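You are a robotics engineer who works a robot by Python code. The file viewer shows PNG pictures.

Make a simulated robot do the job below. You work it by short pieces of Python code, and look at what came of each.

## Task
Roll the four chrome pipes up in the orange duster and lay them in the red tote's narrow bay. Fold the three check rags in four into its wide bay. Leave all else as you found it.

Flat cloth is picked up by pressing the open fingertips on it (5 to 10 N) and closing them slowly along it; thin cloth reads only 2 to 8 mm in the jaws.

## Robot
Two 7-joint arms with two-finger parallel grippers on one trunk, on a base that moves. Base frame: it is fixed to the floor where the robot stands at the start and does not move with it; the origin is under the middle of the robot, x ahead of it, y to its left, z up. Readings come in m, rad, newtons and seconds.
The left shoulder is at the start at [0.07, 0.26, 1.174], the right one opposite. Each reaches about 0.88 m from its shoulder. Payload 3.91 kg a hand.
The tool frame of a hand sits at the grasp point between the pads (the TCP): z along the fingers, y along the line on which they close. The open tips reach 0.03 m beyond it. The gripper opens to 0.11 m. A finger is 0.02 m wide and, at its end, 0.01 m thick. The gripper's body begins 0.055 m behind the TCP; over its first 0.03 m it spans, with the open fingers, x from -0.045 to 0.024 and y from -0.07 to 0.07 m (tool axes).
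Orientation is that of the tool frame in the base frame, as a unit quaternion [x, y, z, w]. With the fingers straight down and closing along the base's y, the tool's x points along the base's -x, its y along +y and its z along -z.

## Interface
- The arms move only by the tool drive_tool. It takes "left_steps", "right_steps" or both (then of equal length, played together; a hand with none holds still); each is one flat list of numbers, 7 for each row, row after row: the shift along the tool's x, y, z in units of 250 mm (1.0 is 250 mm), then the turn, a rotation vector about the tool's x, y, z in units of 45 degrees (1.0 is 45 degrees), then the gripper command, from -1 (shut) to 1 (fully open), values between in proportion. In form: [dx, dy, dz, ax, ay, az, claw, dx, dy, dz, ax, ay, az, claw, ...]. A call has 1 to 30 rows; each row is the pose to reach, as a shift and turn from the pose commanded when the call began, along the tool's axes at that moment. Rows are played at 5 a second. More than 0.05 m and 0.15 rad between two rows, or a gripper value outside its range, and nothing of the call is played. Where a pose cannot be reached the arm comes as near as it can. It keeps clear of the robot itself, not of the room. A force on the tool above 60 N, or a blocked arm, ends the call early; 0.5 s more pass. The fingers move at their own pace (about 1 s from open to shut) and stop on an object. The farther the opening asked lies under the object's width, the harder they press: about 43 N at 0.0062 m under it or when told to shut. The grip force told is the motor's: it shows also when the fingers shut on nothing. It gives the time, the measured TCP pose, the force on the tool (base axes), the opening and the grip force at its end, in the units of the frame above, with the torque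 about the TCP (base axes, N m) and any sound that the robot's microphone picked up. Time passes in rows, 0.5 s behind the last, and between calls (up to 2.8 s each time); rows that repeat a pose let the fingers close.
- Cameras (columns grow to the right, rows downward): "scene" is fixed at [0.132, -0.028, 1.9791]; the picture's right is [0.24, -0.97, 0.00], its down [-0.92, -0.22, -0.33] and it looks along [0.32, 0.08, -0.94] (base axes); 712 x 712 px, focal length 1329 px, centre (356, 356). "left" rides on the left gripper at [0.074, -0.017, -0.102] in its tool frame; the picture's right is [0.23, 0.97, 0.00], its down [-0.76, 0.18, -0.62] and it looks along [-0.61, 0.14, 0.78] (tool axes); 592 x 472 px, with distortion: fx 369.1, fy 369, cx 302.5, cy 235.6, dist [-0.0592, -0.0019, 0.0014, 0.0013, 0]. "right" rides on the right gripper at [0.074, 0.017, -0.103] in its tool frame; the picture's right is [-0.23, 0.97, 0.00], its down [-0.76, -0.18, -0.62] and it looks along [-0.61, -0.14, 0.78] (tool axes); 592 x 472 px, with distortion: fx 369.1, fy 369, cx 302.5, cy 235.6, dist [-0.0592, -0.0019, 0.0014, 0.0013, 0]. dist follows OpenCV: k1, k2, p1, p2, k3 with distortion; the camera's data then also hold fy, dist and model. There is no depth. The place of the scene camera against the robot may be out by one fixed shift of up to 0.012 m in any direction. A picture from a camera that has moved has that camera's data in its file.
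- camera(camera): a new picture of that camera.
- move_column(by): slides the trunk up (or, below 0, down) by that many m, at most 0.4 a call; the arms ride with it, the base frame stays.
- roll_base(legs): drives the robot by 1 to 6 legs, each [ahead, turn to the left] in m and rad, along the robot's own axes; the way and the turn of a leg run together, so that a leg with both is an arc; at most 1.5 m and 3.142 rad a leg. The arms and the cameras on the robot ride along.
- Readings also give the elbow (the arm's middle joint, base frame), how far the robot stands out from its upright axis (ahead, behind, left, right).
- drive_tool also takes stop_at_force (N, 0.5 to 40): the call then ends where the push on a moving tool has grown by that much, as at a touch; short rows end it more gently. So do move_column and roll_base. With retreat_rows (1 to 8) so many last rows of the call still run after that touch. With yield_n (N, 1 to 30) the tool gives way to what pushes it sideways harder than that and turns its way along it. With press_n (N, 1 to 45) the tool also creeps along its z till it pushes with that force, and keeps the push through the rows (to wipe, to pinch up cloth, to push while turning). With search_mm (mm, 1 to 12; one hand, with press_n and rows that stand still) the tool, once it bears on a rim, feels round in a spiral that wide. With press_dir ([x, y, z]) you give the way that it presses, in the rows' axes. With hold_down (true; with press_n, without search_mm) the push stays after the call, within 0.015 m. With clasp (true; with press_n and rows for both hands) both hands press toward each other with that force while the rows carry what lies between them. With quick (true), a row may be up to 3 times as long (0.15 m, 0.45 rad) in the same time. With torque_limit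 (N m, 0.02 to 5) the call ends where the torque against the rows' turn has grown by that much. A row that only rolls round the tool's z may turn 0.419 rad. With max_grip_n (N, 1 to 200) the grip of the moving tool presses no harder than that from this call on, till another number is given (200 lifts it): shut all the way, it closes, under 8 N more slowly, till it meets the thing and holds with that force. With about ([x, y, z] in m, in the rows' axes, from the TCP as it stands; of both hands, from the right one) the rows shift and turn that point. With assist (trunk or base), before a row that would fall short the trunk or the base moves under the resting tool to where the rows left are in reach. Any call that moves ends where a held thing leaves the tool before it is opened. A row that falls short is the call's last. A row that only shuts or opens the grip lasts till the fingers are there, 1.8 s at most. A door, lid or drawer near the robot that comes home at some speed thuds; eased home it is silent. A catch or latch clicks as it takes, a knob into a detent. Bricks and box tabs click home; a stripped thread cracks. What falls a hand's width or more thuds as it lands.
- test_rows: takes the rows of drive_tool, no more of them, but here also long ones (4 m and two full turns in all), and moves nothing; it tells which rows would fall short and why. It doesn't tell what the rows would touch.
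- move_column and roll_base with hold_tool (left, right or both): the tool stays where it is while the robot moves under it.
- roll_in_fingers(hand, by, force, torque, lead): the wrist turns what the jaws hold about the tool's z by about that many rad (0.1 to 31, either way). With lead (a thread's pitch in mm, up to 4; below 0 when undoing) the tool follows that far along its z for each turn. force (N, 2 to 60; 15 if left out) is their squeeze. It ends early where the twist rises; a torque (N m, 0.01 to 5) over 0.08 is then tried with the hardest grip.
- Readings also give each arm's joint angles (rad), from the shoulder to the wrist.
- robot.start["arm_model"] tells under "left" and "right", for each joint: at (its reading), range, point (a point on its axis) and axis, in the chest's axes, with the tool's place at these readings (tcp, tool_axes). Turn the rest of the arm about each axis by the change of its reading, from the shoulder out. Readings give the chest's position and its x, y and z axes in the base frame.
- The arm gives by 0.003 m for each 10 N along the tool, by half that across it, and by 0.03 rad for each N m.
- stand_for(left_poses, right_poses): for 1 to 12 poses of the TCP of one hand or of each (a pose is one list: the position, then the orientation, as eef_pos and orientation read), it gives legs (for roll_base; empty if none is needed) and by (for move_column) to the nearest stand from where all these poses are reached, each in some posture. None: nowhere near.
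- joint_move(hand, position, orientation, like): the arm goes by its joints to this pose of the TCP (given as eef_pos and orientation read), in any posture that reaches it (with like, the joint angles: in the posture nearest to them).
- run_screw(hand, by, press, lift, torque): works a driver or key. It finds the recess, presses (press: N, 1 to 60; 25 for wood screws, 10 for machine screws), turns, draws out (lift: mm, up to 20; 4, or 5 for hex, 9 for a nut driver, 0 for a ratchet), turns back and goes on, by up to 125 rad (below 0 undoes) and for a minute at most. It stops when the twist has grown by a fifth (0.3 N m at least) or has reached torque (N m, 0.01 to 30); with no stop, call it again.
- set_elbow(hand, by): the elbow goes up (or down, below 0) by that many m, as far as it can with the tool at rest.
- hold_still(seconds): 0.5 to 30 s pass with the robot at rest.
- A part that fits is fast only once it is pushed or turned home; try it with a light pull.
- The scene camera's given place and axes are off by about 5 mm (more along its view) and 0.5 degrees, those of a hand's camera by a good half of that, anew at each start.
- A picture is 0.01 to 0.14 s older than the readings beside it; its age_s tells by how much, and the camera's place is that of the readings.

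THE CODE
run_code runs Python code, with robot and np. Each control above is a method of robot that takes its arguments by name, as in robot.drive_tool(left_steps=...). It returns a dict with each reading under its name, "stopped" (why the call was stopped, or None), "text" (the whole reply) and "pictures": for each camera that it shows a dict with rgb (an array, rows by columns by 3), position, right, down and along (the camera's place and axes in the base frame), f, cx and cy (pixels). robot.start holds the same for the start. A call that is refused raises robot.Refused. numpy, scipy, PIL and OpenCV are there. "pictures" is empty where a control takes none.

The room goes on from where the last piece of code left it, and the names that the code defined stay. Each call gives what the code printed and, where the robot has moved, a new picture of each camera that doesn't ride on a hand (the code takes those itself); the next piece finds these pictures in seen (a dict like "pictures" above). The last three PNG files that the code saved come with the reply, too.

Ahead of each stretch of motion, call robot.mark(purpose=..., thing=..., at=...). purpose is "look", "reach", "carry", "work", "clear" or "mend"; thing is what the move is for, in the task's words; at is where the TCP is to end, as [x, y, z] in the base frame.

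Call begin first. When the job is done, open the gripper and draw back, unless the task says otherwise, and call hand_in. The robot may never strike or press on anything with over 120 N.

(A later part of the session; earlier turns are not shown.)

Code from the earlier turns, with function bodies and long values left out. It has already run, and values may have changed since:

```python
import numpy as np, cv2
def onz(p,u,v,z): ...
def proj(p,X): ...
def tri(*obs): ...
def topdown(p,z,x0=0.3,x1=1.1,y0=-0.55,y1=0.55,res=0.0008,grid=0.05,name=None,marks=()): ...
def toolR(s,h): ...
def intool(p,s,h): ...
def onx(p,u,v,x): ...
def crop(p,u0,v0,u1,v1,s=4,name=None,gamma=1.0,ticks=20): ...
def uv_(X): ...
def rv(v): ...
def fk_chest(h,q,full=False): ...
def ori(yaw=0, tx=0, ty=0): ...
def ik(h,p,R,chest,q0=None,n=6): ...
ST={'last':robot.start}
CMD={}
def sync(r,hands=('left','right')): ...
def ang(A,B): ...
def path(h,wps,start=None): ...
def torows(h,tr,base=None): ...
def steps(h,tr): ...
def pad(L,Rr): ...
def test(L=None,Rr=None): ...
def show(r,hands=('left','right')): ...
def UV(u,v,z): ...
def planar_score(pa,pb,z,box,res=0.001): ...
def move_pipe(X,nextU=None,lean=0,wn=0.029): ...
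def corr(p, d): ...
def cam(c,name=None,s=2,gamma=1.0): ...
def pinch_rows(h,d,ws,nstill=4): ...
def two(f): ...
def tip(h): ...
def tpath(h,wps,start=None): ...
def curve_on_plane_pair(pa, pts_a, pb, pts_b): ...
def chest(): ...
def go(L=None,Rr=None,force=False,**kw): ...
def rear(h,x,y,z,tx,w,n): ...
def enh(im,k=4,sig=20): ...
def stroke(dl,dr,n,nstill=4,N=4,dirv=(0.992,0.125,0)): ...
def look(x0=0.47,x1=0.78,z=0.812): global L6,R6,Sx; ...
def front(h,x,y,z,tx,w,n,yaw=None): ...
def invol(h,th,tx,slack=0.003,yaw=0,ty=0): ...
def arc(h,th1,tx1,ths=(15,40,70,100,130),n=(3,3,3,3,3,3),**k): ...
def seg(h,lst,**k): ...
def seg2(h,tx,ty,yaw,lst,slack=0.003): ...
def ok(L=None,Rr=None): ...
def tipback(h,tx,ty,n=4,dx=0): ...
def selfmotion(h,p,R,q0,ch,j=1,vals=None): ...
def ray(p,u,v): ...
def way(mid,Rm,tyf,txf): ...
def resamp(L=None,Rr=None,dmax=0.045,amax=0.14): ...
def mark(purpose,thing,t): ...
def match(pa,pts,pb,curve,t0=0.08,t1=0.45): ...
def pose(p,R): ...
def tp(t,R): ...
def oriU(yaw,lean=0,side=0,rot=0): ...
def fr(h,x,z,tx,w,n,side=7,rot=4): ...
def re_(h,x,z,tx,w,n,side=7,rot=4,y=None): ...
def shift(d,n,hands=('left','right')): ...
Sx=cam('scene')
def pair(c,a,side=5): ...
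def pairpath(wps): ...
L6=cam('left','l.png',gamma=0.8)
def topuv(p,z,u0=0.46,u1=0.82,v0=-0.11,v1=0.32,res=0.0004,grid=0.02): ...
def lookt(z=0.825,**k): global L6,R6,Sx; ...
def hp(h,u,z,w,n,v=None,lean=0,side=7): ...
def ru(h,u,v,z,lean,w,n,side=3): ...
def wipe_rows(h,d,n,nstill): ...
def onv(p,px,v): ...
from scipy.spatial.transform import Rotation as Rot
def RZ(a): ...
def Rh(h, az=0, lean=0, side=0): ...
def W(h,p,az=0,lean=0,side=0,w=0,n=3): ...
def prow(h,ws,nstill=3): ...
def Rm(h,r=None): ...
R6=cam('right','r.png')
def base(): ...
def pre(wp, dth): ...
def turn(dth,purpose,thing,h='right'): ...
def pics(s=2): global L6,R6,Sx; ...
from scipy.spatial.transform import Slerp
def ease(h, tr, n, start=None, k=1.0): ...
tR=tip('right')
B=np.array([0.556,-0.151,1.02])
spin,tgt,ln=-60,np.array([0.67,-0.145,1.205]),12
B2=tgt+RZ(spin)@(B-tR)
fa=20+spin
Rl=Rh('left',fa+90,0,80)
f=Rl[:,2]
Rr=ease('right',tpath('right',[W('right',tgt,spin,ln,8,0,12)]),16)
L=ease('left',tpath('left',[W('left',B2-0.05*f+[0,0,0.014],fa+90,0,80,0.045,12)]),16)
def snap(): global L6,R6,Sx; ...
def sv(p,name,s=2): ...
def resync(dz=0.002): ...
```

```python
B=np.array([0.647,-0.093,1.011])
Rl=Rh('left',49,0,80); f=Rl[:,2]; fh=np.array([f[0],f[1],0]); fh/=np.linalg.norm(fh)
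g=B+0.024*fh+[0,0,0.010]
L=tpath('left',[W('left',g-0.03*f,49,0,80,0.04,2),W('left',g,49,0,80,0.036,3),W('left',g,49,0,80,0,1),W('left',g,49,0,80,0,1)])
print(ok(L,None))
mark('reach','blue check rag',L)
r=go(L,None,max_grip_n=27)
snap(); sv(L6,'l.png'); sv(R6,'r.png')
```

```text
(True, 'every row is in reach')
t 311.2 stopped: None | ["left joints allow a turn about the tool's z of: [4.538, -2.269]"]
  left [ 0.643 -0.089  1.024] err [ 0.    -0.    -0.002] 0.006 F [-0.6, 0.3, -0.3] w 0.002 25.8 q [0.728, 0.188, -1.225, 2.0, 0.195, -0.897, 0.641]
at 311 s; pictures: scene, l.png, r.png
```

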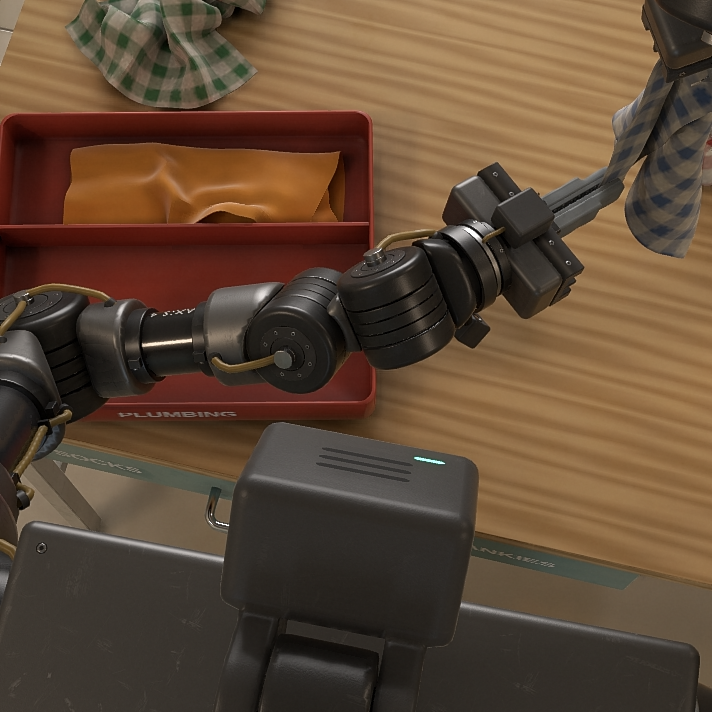

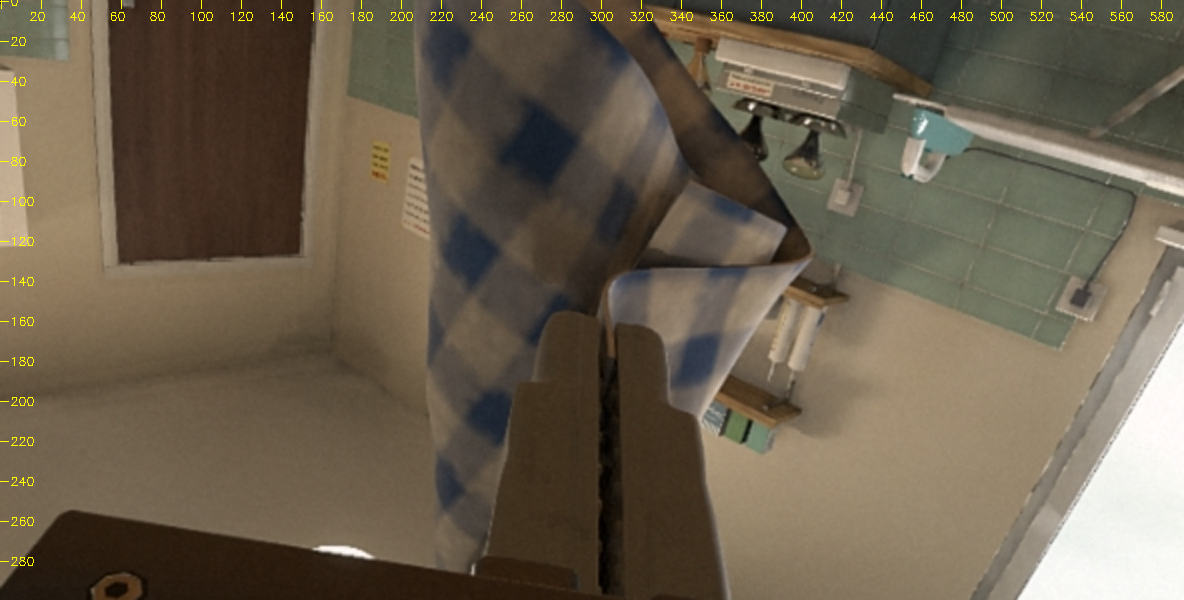

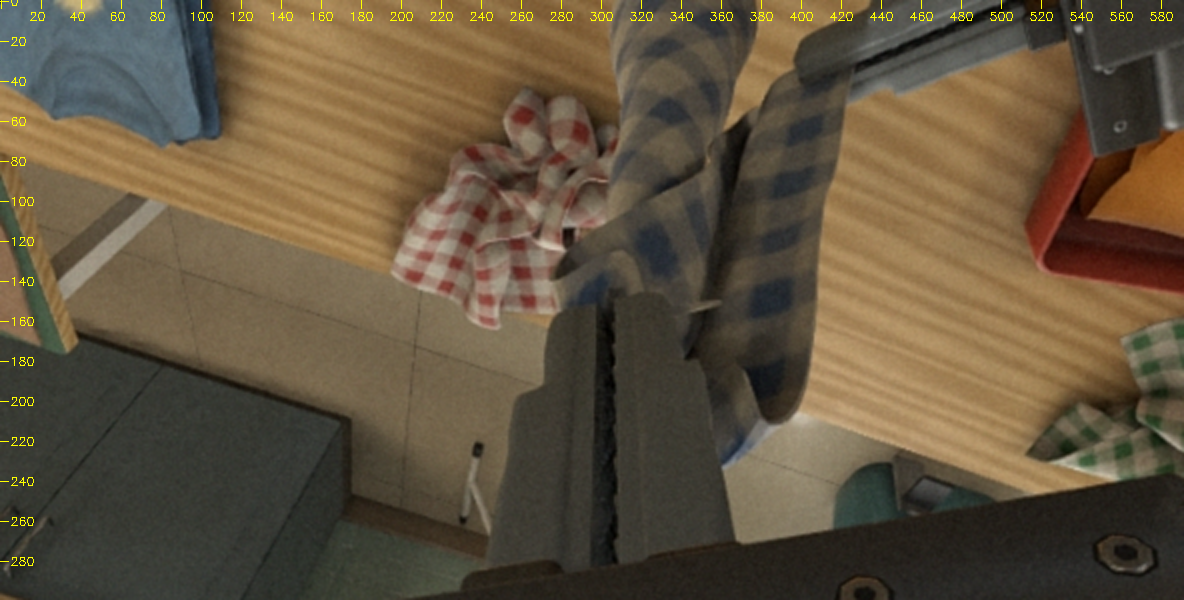

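```python
def spread(cf,df,Lf,Rf,n=20):
    a,b=tip('left'),tip('right'); c0=(a+b)/2; d0=a-b
    cf=np.array(cf,float); df=np.array(df,float)
    n0,n1=np.linalg.norm(d0),np.linalg.norm(df); u0,u1=d0/n0,df/n1
    ax=np.cross(u0,u1); ang=np.arctan2(np.linalg.norm(ax),u0@u1); ax/=np.linalg.norm(ax)
    sl={h:Slerp([0,1],Rot.from_matrix(np.array([CMD[h][1],Rf_]))) for h,Rf_ in (('left',Lf),('right',Rf))}
    L,Rr=[],[]
    for i in range(1,n+1):
        x=i/n; y=min(1,x-np.sin(2*np.pi*x)/(2*np.pi)*0.7)
        c=c0+(cf-c0)*y; d=Rot.from_rotvec(ax*ang*y).apply(u0)*(n0+(n1-n0)*y**2)
        Rl,Rr_=sl['left'](y).as_matrix(),sl['right'](y).as_matrix()
        L.append((tp(c+d/2,Rl),Rl,0.0)); Rr.append((tp(c-d/2,Rr_),Rr_,0.0))
    return L,Rr
print(tip('left'),tip('right'))
L,Rr=spread([0.56,-0.12,1.09],[0,0.21,0.022],Rh('left',0,10,4),Rh('right',0,10,4))
print(ok(L,Rr),steps('left',L),steps('right',Rr))
```

```text
[ 0.665 -0.109  1.021] [ 0.666 -0.152  1.203]
(True, 'every row is in reach') (np.float64(0.0138), np.float64(0.125)) (np.float64(0.0159), np.float64(0.088))
at 311 s; pictures: scene
```

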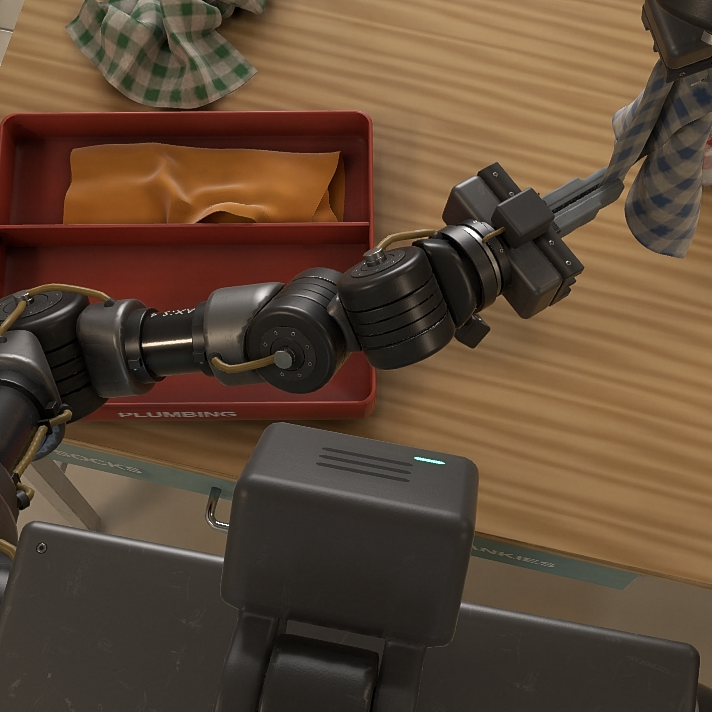

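```python
L,Rr=spread([0.52,-0.12,1.085],[0,0.21,0.022],Rh('left',0,14,4),Rh('right',0,14,4))
print(ok(L,Rr))
mark('work','blue check rag',L)
r=go(L,Rr)
snap(); sv(L6,'l.png'); sv(R6,'r.png')
```

```text
(False, 'right hand would fall short: row 17, 18, 19, 20 (row 17: joint 3, 4 at its end (1 is at the shoulder); short by 0.004 m and 0.017 rad; the last pose is in reach with the trunk moved by -0.05 m; with assist the robot looks for a place from which the rows are in reach)')
Traceback (most recent call last):
  File "code143", line 4, in <module>
    r=go(L,Rr)
  File "code29", line 12, in go
    assert txt.startswith('every row is in reach'),txt
           ~~~~~~~~~~~~~~^^^^^^^^^^^^^^^^^^^^^^^^^
AssertionError: right hand would fall short: row 17, 18, 19, 20 (row 17: joint 3, 4 at its end (1 is at the shoulder); short by 0.004 m and 0.017 rad; the last pose is in reach with the trunk moved by -0.05 m; with assist the robot looks for a place from which the rows are in reach)
at 311 s; pictures: scene
```

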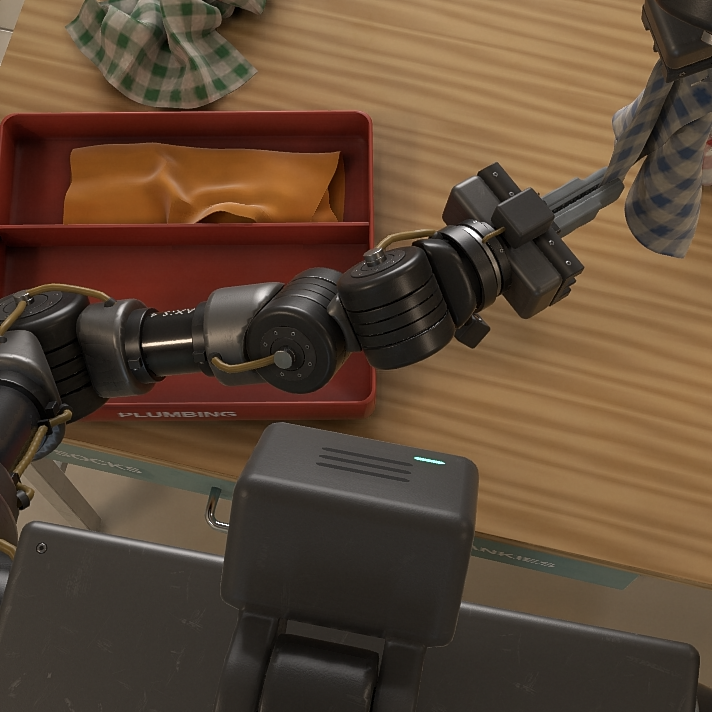

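```python
def rows_of(h,traj):
    p0,R0,_=CMD[h]; out=[]
    for p,R,w in traj:
        out+=list(R0.T@(p-p0)/0.25)+list(Rot.from_matrix(R0.T@R).as_rotvec()/(np.pi/4))+[w/0.055-1]
    return [float(x) for x in out]
def T(h,wps): return [(tp(w[0],w[1]),w[1],w[2]) for w in wps]
L,Rr=spread([0.555,-0.12,1.085],[0,0.21,0.022],Rh('left',0,6,4),Rh('right',0,6,4))
yl,yr=-0.01,-0.23
La=L[3::4]+T('left',[W('left',[0.56,yl,1.03],0,6,4),W('left',[0.70,yl,0.90],0,0,4),W('left',[0.585,yl,0.81],0,35,4),W('left',[0.55,yl,0.87],0,30,4,0.03)])
Ra=Rr[3::4]+T('right',[W('right',[0.56,yr,1.01],0,6,4),W('right',[0.70,yr,0.89],0,0,4),W('right',[0.60,yr,0.81],0,35,4),W('right',[0.57,yr,0.87],0,30,4,0.03)])
print(ok(La,Ra))
for az,(xl,xr) in ((90,(0.58,0.68)),(-90,(0.68,0.58))):
    Lb=La+T('left',[W('left',[0.63+0.08*(-np.sin(np.radians(az/2))),-0.12+0.08,0.88],az/2,0,8,0.05),W('left',[xl,-0.12,0.86],az,0,8,0.05),W('left',[xl,-0.12,0.802],az,0,8,0.05),W('left',[xl,-0.12,0.97],az,0,8,0)])
    Rb=Ra+T('right',[W('right',[0.63-0.08*(-np.sin(np.radians(az/2))),-0.12-0.08,0.88],az/2,0,8,0.05),W('right',[xr,-0.12,0.86],az,0,8,0.05),W('right',[xr,-0.12,0.802],az,0,8,0.05),W('right',[xr,-0.12,0.97],az,0,8,0)])
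    print(az,ok(Lb,Rb))
```

```text
(True, 'every row is in reach')
90 (False, 'left hand would fall short: row 11, 12, 13 (row 11: joint 5, 7 at its end (1 is at the shoulder); short by 0.015 m and 0.14 rad; another posture of the arm reaches the last pose; with assist the robot looks for a place from which the rows are in reach)')
-90 (False, 'left hand would fall short: row 11, 12, 13 (row 11: joint 2 at its end (1 is at the shoulder); short by 0.054 m and 0.541 rad; no clear posture reaches the last pose from here; it does with the base 0.2 m ahead and 0.0 to the left; it does with the tool turned by [-0.262, 0.0, 0.035] rad about the base axes; with assist the robot looks for a place from which the rows are in reach)\nright hand would fall short: row 11, 12, 13 (row 11: joint 5, 7 at its end (1 is at the shoulder); short by 0.027 m and 0.262 rad; another posture of the arm reaches the last pose; with assist the robot looks for a place from which the rows are in reach)')
at 311 s; pictures: scene
```

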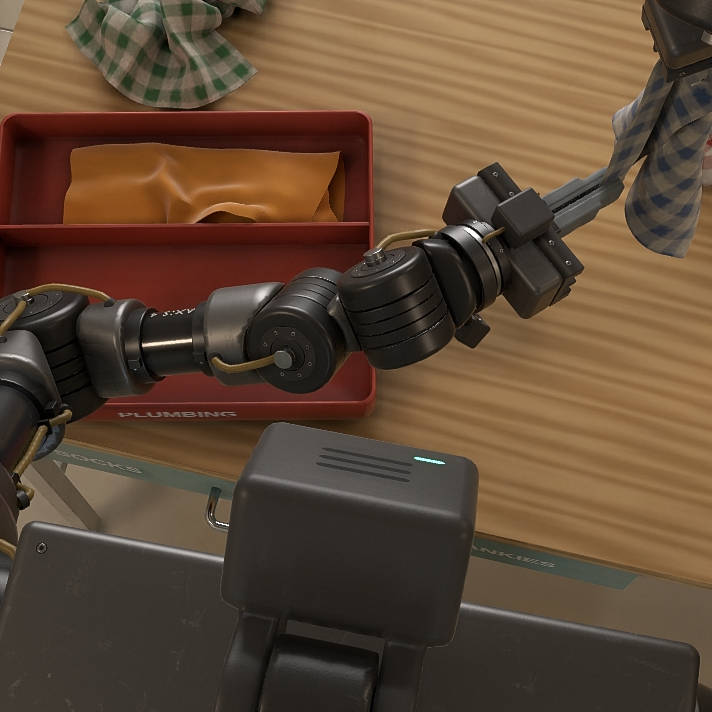

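```python
def FR(c,az):
    a=np.radians(az); ex=np.array([np.cos(a),np.sin(a),0]); ey=np.array([-np.sin(a),np.cos(a),0]); c=np.array([c[0],c[1],0])
    return lambda s,t,z: c+s*ex+t*ey+[0,0,z]
def chain(c,az,sd=8,dy=0):
    F=FR(c,az)
    L,Rr=spread(F(-0.015,0,1.085),F(0,0.21,0.022)-F(0,0,0),Rh('left',az,4,4),Rh('right',az,4,4))
    La=L[3::4]+T('left',[W('left',F(-0.01,.11,1.03),az,4,4),W('left',F(0.13,.11,0.90),az,0,4),W('left',F(0.02,.11,0.81),az,30,4),W('left',F(-0.01,.11,0.87),az,25,4,0.03)])
    Ra=Rr[3::4]+T('right',[W('right',F(-0.01,-.11,1.01),az,4,4),W('right',F(0.13,-.11,0.89),az,0,4),W('right',F(0.035,-.11,0.81),az,30,4),W('right',F(0.0,-.11,0.87),az,25,4,0.03)])
    a2=az+90
    Lb=La+T('left',[W('left',F(0.0,0.07,0.88),az+45,0,sd,0.05),W('left',F(0.014,0,0.86),a2+dy,0,sd,0.05),W('left',F(0.014,0,0.802),a2+dy,0,sd,0.05),W('left',F(0.014,0,0.97),a2+dy,0,sd,0)])
    Rb=Ra+T('right',[W('right',F(0.125,-0.07,0.88),az+45,0,sd,0.05),W('right',F(0.112,0,0.86),a2,0,sd,0.05),W('right',F(0.112,0,0.802),a2,0,sd,0.05),W('right',F(0.112,0,0.97),a2,0,sd,0)])
    return ok(Lb,Rb)
for c,az in [((0.575,-0.10),-12),((0.58,-0.10),-16),((0.59,-0.09),-20)]:
    print(c,az,chain(c,az))
```

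```text
(0.575, -0.1) -12 (True, 'every row is in reach')
(0.58, -0.1) -16 (True, 'every row is in reach')
(0.59, -0.09) -20 (True, 'every row is in reach')
at 311 s; pictures: scene
```

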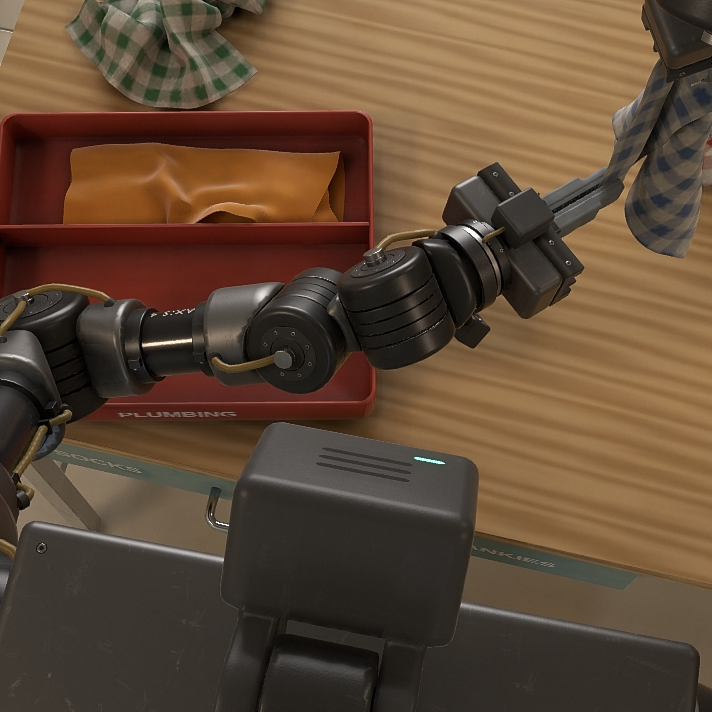

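```python
AZ=-16; C0=(0.58,-0.10); F=FR(C0,AZ)
L,Rr=spread(F(-0.015,0,1.085),F(0,0.21,0.022)-F(0,0,0),Rh('left',AZ,4,4),Rh('right',AZ,4,4))
mark('work','blue check rag',L)
r=go(L,Rr)
snap(); sv(L6,'l.png'); sv(R6,'r.png')
```

```text
t 315.6 stopped: None | ["left joints allow a turn about the tool's z of: [4.712, -1.571]", "right joints allow a turn about the tool's z of: [0.873, -5.061]"]
  left [0.594 0.007 1.123] err [ 0.001 -0.001 -0.002] 0.004 F [-0.8, 0.2, -0.5] w 0.002 25.4 q [2.121, 0.04, -1.763, 1.712, -1.227, 0.463, 1.389]
  right [ 0.535 -0.199  1.101] err [ 0.001 -0.001 -0.003] 0.006 F [-0.1, -0.2, 0.0] w 0.002 25.6 q [2.402, 0.567, -2.135, 2.368, -1.002, 0.339, 2.068]
at 318 s; pictures: scene, l.png, r.png
```

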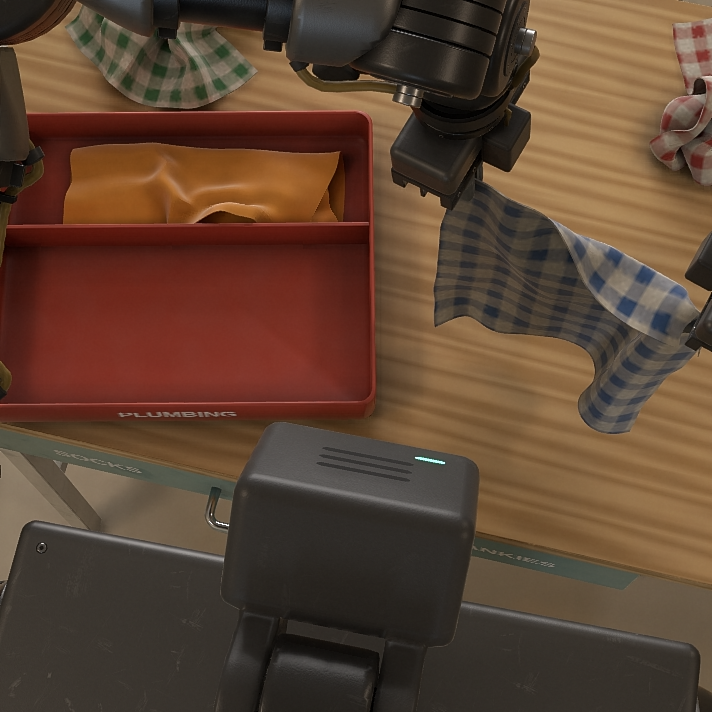

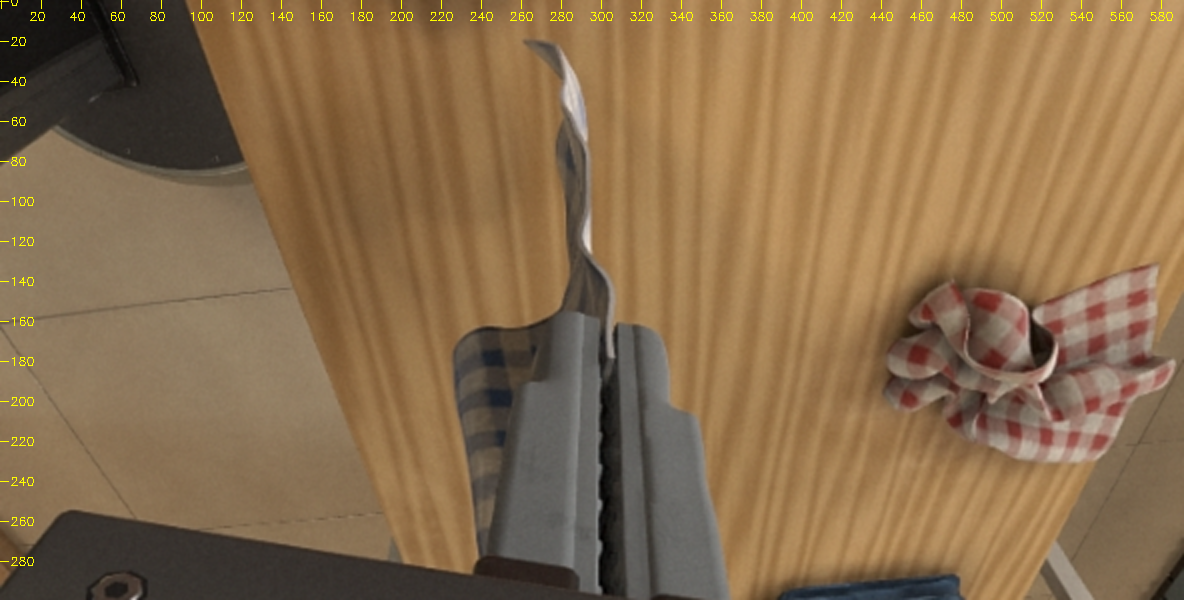

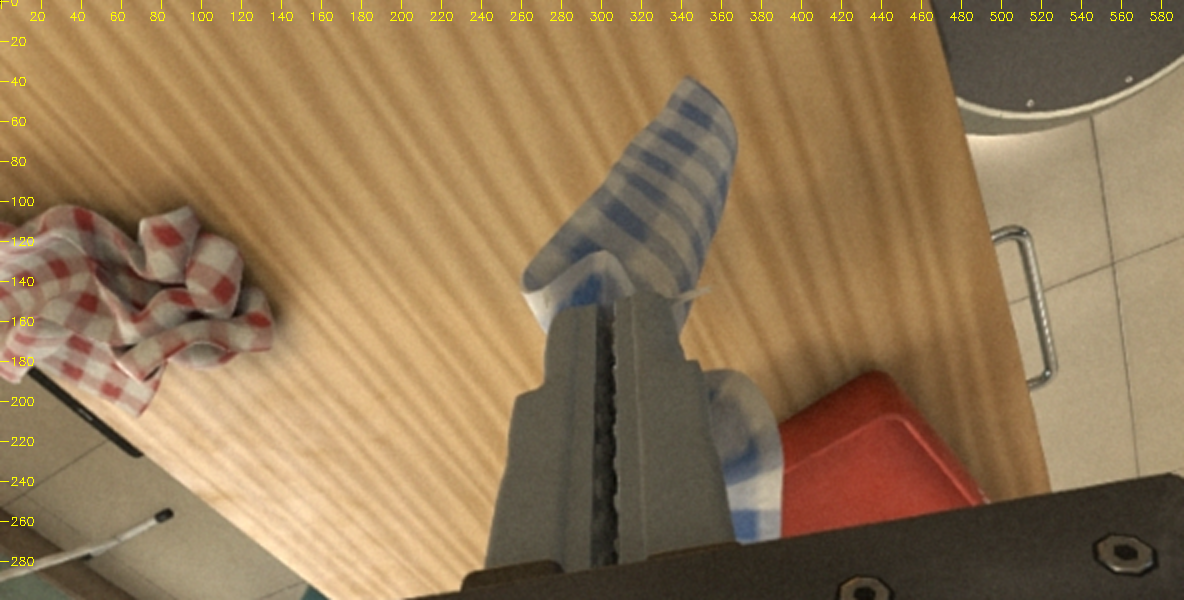

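```python
crop(Sx,420,160,712,450,4,'b.png',0.7)
print(tri((L6,261.5,20),(Sx,435,325)), tri((R6,342,37.5),(Sx,629,430)))
print(tip('left'),tip('right'))
def loc(X,c=None,az=None):
    c=c or C0; az=AZ if az is None else az
    a=np.radians(az); d=np.array(X)[:2]-np.array(c)[:2]
    return np.array([d@[np.cos(a),np.sin(a)],d@[-np.sin(a),np.cos(a)],X[2]])
print(loc(tri((L6,261.5,20),(Sx,435,325))[0]),loc(tri((R6,342,37.5),(Sx,629,430))[0]),loc(tip('left')),loc(tip('right')))
```

```text
(array([0.571, 0.006, 0.834]), [0.0017, 0.0017]) (array([ 0.515, -0.182,  0.845]), [0.0038, 0.0038])
[0.595 0.005 1.096] [ 0.537 -0.197  1.074]
[-0.038  0.1    0.834] [-0.04  -0.097  0.845] [-0.015  0.105  1.096] [-0.015 -0.105  1.074]
at 318 s; pictures: b.png
```

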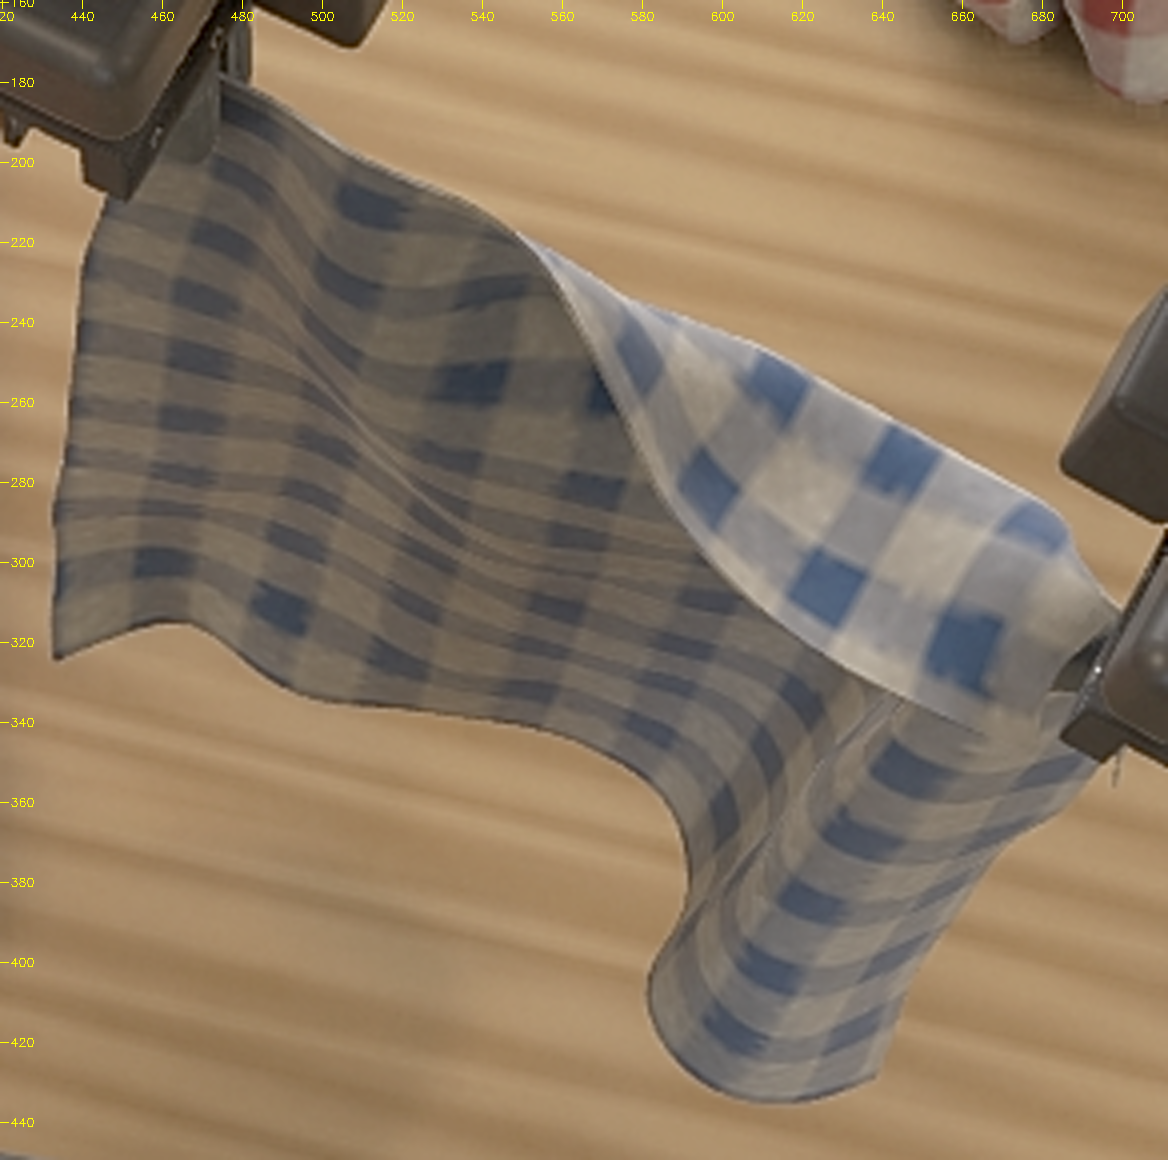

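```python
L=ease('left',tpath('left',[W('left',F(-0.015,0.125,1.096),AZ,4,2,0,4)]),7)
Rr=ease('right',tpath('right',[W('right',F(-0.015,-0.125,1.069),AZ,4,2,0,4)]),7)
mark('work','blue check rag',L)
r=go(L,Rr)
snap(); sv(L6,'l.png'); sv(R6,'r.png'); crop(Sx,400,160,712,470,4,'b.png',0.7)
```

```text
t 319.9 stopped: None | ["left joints allow a turn about the tool's z of: [4.712, -1.571]", "right joints allow a turn about the tool's z of: [0.873, -5.061]"]
  left [0.598 0.024 1.124] err [-0.    -0.002 -0.002] 0.011 F [-2.3, -4.7, -0.9] w 0.002 26.3 q [2.142, 0.059, -1.799, 1.728, -1.222, 0.468, 1.368]
  right [ 0.529 -0.216  1.097] err [ 0.001  0.001 -0.002] 0.009 F [0.9, 5.1, 0.7] w 0.002 25.9 q [2.405, 0.59, -2.152, 2.396, -1.026, 0.33, 2.054]
at 322 s; pictures: scene, l.png, r.png, b.png
```

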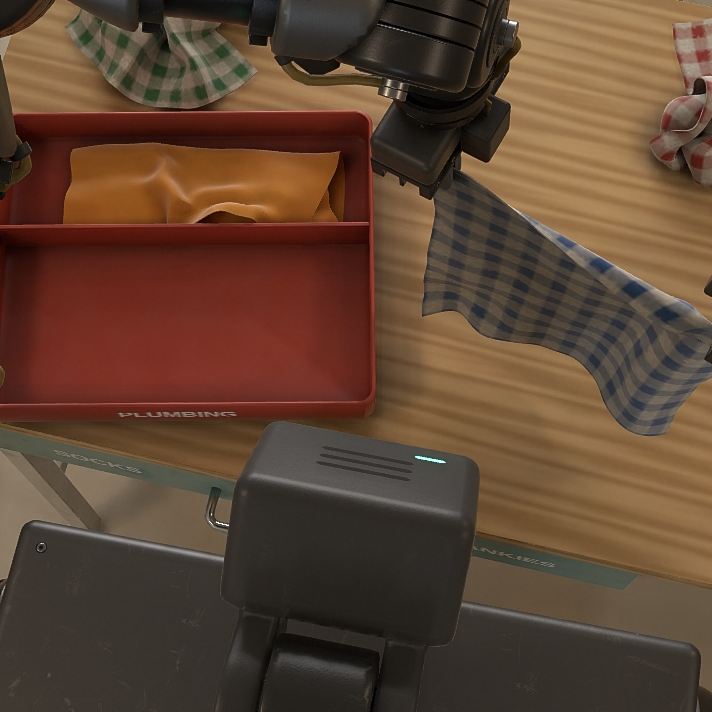

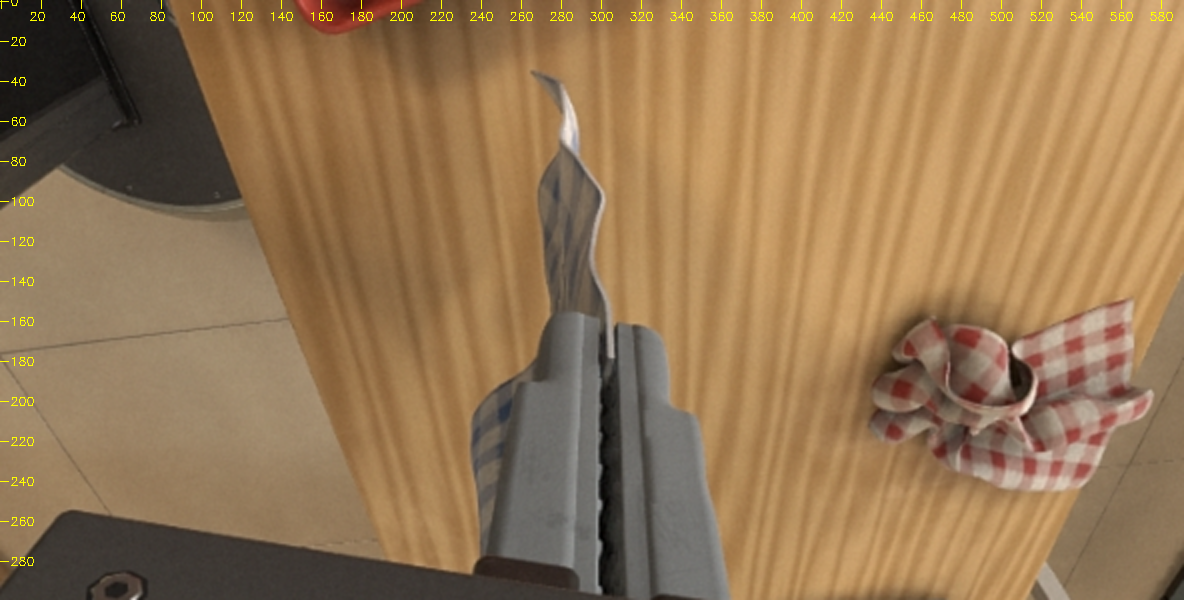

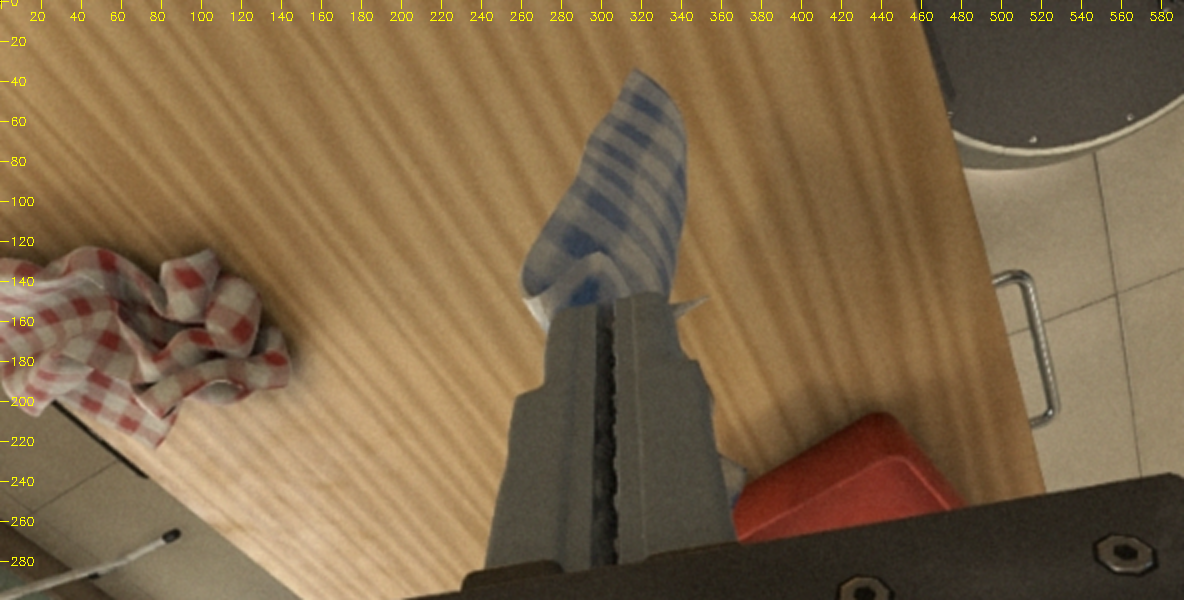

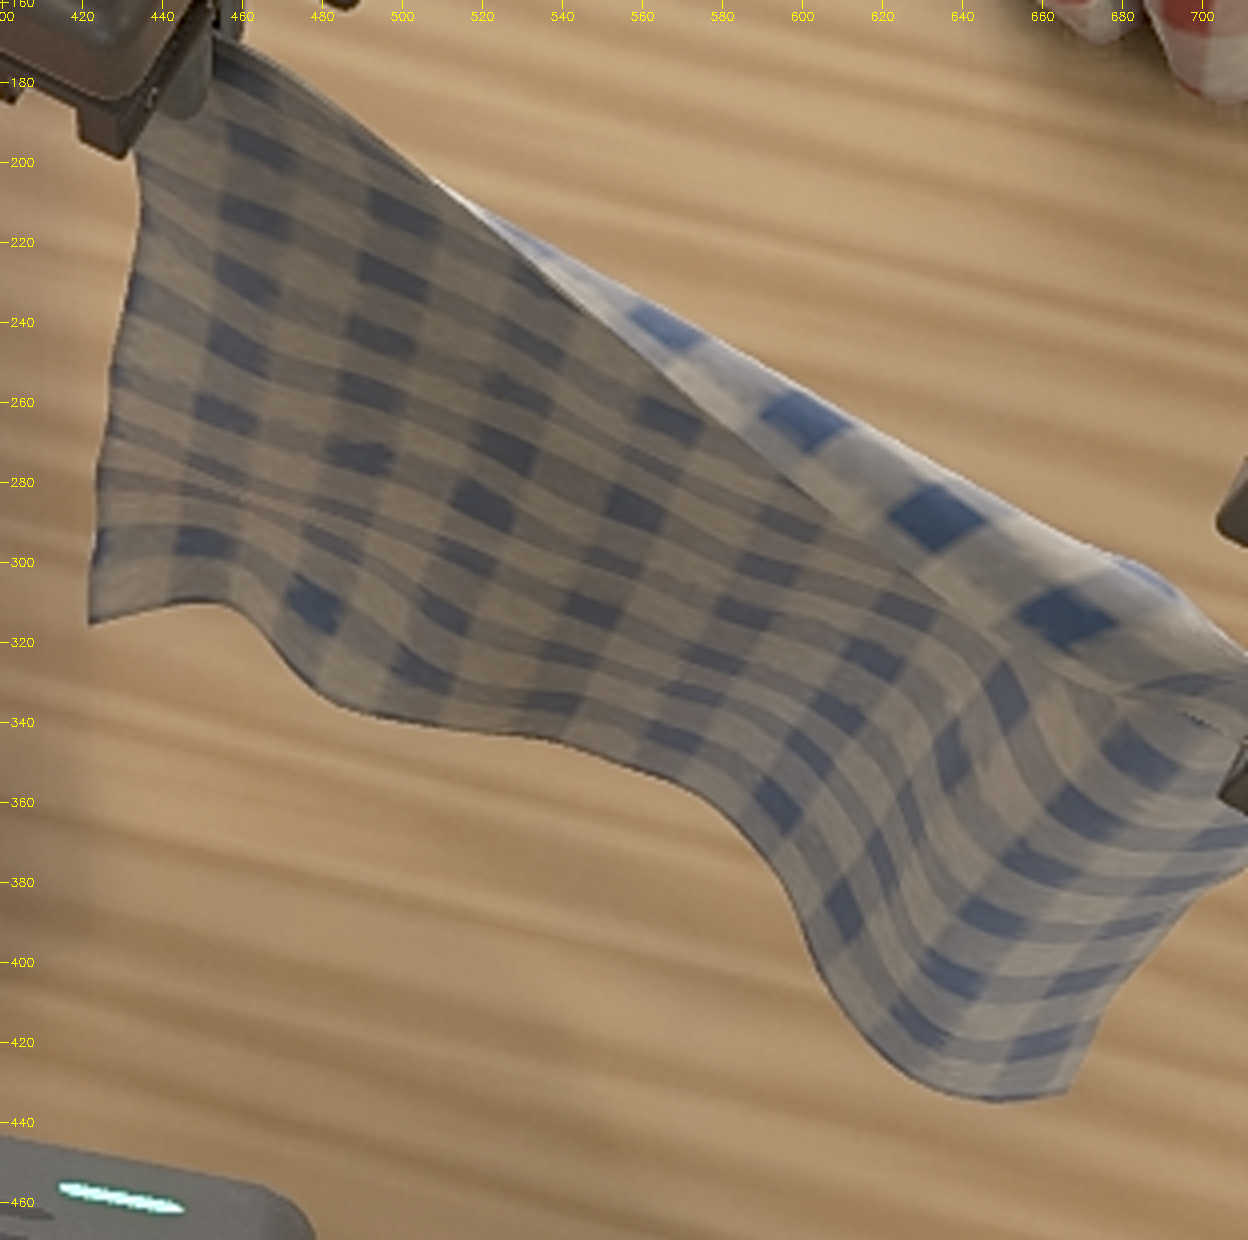

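```python
Cc=tri((L6,265,35),(Sx,421.5,315.5)); Dc=tri((R6,318,34),(Sx,666,432.5))
print(loc(Cc[0]),Cc[1],loc(Dc[0]),Dc[1]); print(loc(tip('left')),loc(tip('right')))
def WF(h,s,t,z,lean=0,side=2,w=0,n=3,az=None): return W(h,F(s,t,z),AZ if az is None else az,lean,side,w,n)
def both(wps,tl=0.122,tr=-0.122):
    # (s_left,z_left,s_right,z_right,lean,n)
    return (tpath('left',[WF('left',a,tl,b,ln,n=n) for a,b,c,d,ln,n in wps]),tpath('right',[WF('right',c,tr,d,ln,n=n) for a,b,c,d,ln,n in wps]))
L,Rr=both([(-0.002,1.062,-0.002,1.035,4,3),(0.075,1.002,0.075,0.975,6,5),(0.165,0.918,0.165,0.891,10,6)])
print(ok(L,Rr))
```

```text
[-0.033  0.115  0.831] [0.0, 0.0] [-0.019 -0.127  0.83 ] [0.0046, 0.0046]
[-0.015  0.125  1.096] [-0.015 -0.125  1.069]
(True, 'every row is in reach')
at 322 s; pictures: scene
```

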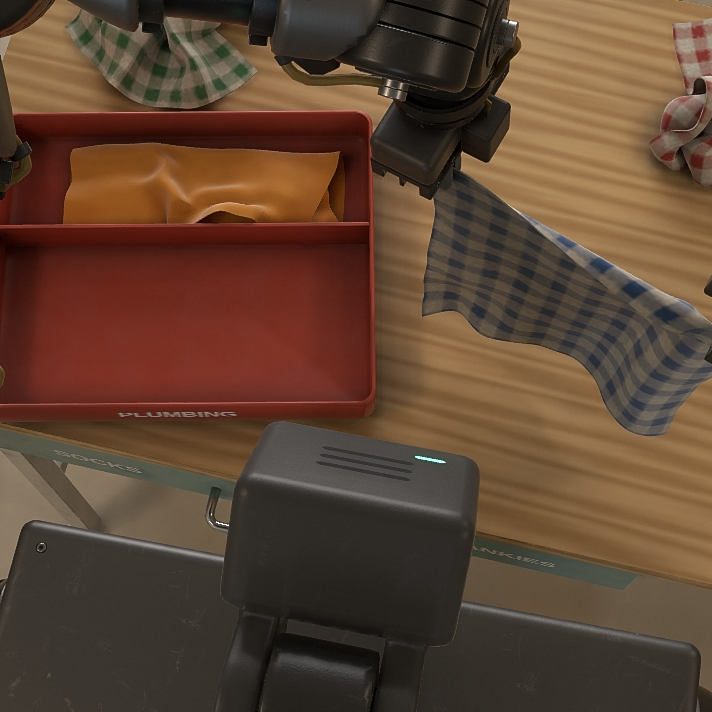

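```python
L,Rr=both([(-0.003,1.063,-0.003,1.036,4,3),(0.072,1.003,0.072,0.976,6,5),(0.16,0.918,0.16,0.891,10,6)])
L=ease('left',L,16,k=0.6); Rr=ease('right',Rr,16,k=0.6)
mark('work','blue check rag',L)
r=go(L,Rr)
snap(); sv(L6,'l.png'); sv(R6,'r.png'); crop(Sx,400,60,712,400,3,'b.png',0.7)
```

```text
t 325.2 stopped: None | ["left joints allow a turn about the tool's z of: [4.189, -2.793]", "right joints allow a turn about the tool's z of: [1.571, -4.538]"]
  left [ 0.763 -0.026  0.946] err [-0.    -0.002 -0.002] 0.003 F [-1.2, -1.3, -0.8] w 0.002 26.0 q [1.737, -0.284, -2.171, 0.853, -1.005, 0.424, 0.932]
  right [ 0.695 -0.261  0.918] err [ 0.    -0.    -0.003] 0.002 F [0.1, 1.4, 0.5] w 0.002 25.7 q [1.819, 0.6, -2.162, 1.778, -1.04, -0.061, 1.48]
at 326 s; pictures: scene, l.png, r.png, b.png
```

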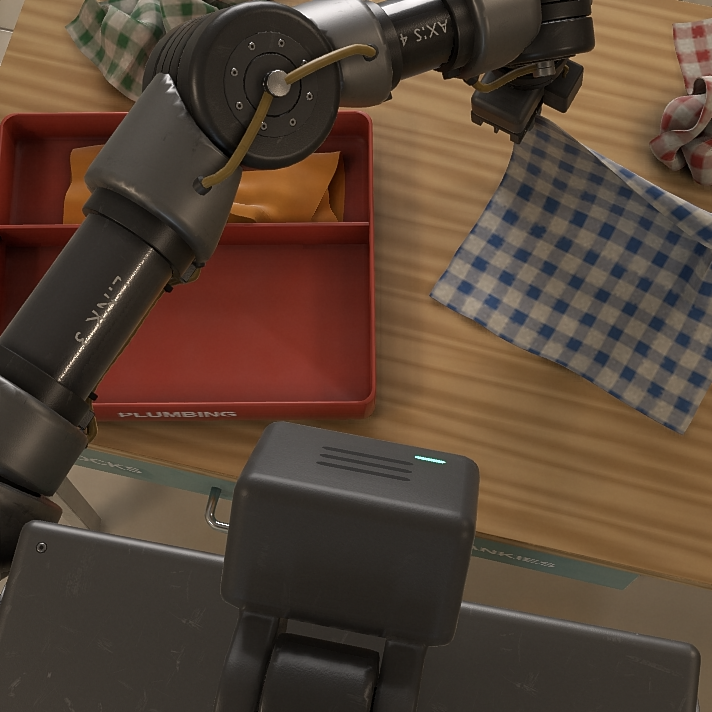

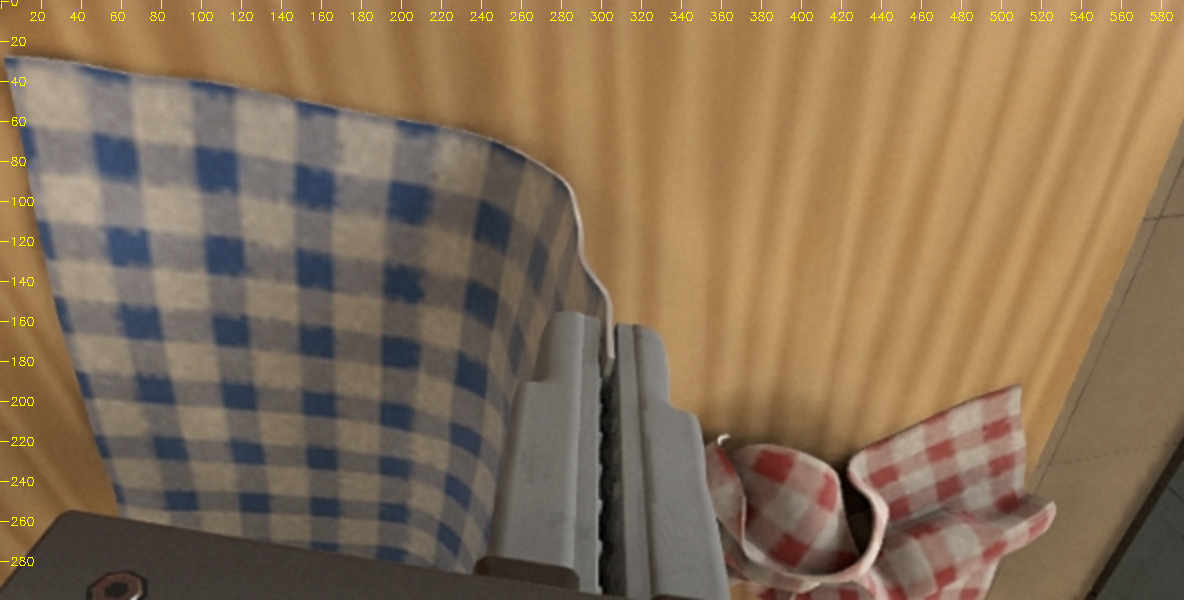

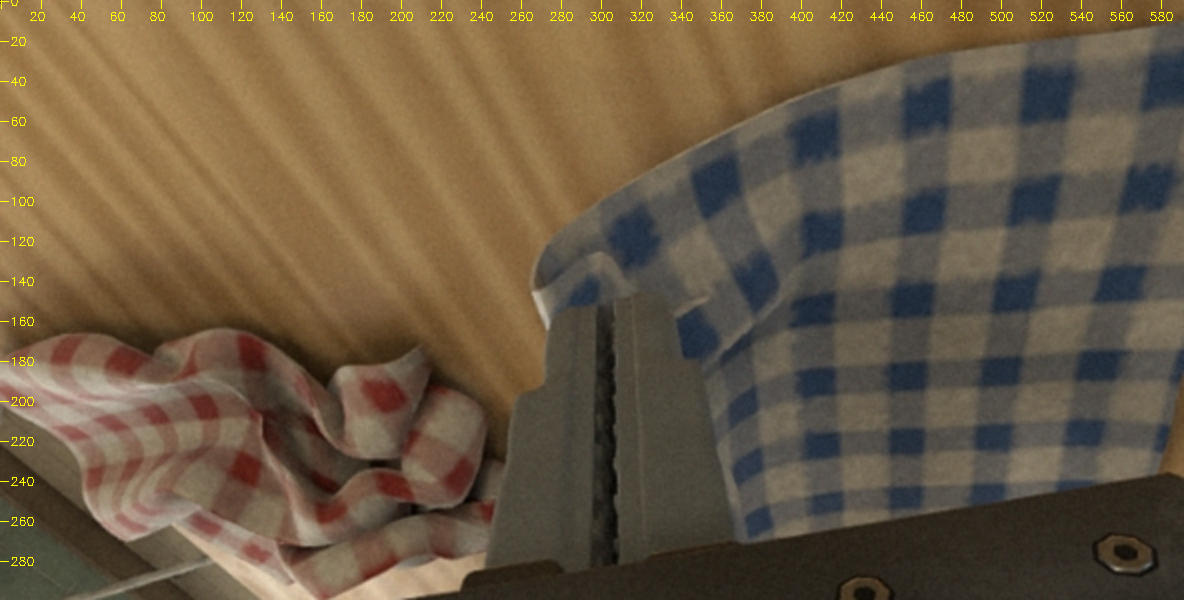

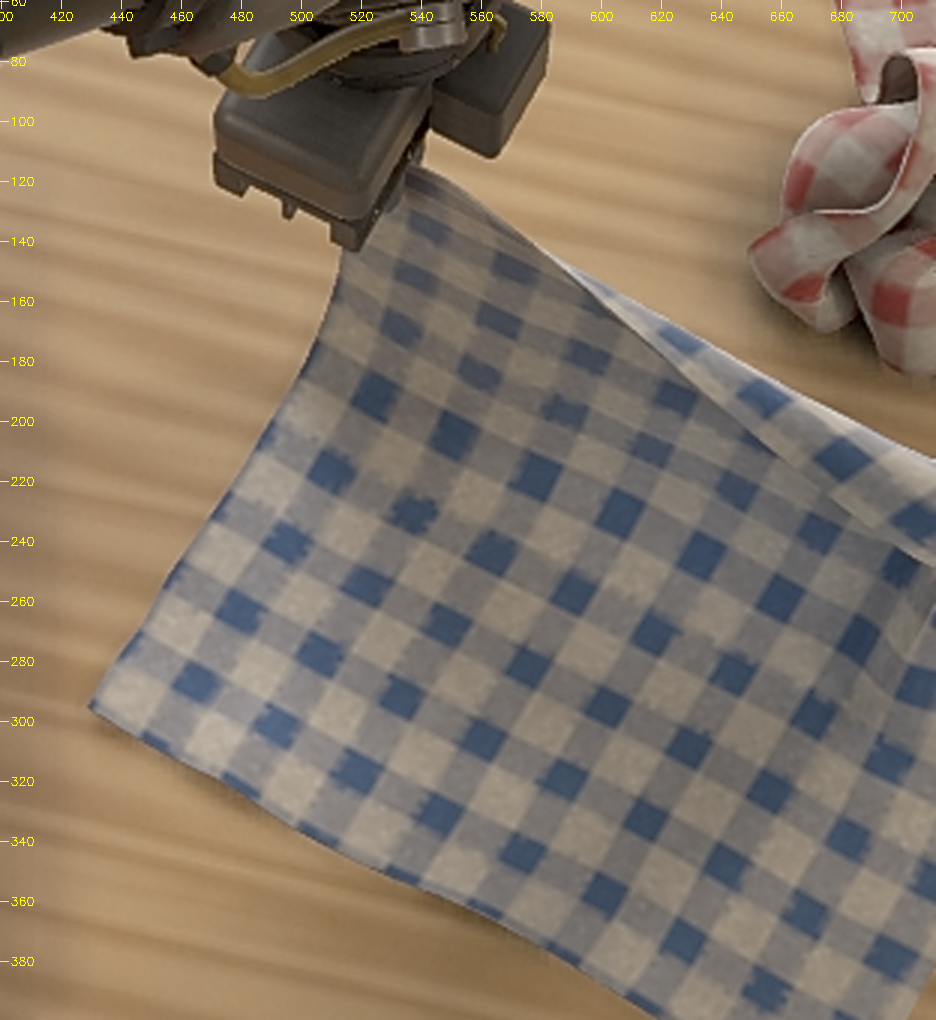

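```python
print(loc(onz(L6,2,28,0.801)),loc(onz(Sx,429.5,295.5,0.801)),loc(onz(Sx,683,433,0.801)))
print([loc(onz(R6,*p,0.801)) for p in [(590,12),(524,19),(465,27),(581,214)]])
print([loc(onz(L6,*p,0.801)) for p in [(50,32),(150,49),(210,60),(57,240)]])
print(loc(onz(Sx,560,366,0.801)))
```

```text
[0.004 0.127 0.801] [-0.001  0.122  0.801] [-0.005 -0.146  0.801]
[array([ 0.027, -0.144,  0.801]), array([ 0.057, -0.145,  0.801]), array([ 0.084, -0.145,  0.801]), array([ 0.005, -0.017,  0.801])]
[array([0.03 , 0.128, 0.801]), array([0.084, 0.127, 0.801]), array([0.119, 0.126, 0.801]), array([ 0.007, -0.033,  0.801])]
[-0.003 -0.018  0.801]
at 326 s; pictures: none, as the robot has not moved
```

```python
L=tpath('left',[WF('left',0.12,0.118,0.912,14,n=3),WF('left',0.075,0.116,0.886,22,n=3),WF('left',0.04,0.115,0.85,30,n=3),WF('left',0.016,0.115,0.814,35,n=3)])
Rr=tpath('right',[WF('right',0.125,-0.126,0.888,12,n=3),WF('right',0.088,-0.128,0.868,15,n=3),WF('right',0.06,-0.129,0.842,18,n=3),WF('right',0.038,-0.129,0.813,20,n=3)])
L=ease('left',L,14,k=0.6); Rr=ease('right',Rr,14,k=0.6)
print(ok(L,Rr))
mark('work','blue check rag',L)
r=go(L,Rr)
snap(); sv(L6,'l.png'); sv(R6,'r.png'); crop(Sx,400,120,712,460,3,'b.png',0.7)
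```

```text
(True, 'every row is in reach')
t 329.0 stopped: None | ["left joints allow a turn about the tool's z of: [4.712, -1.92]", "right joints allow a turn about the tool's z of: [1.047, -4.887]"]
  left [0.611 0.011 0.837] err [ 0.    -0.001 -0.002] 0.006 F [-0.5, -2.2, 0.3] w 0.002 26.1 q [1.587, -0.044, -2.218, 1.864, -0.838, -0.763, 1.452]
  right [ 0.571 -0.233  0.839] err [ 0.     0.    -0.002] 0.005 F [0.1, 1.8, 0.5] w 0.002 25.7 q [1.593, 0.529, -2.197, 2.21, -1.148, -0.668, 1.967]
at 329 s; pictures: scene, l.png, r.png, b.png
```

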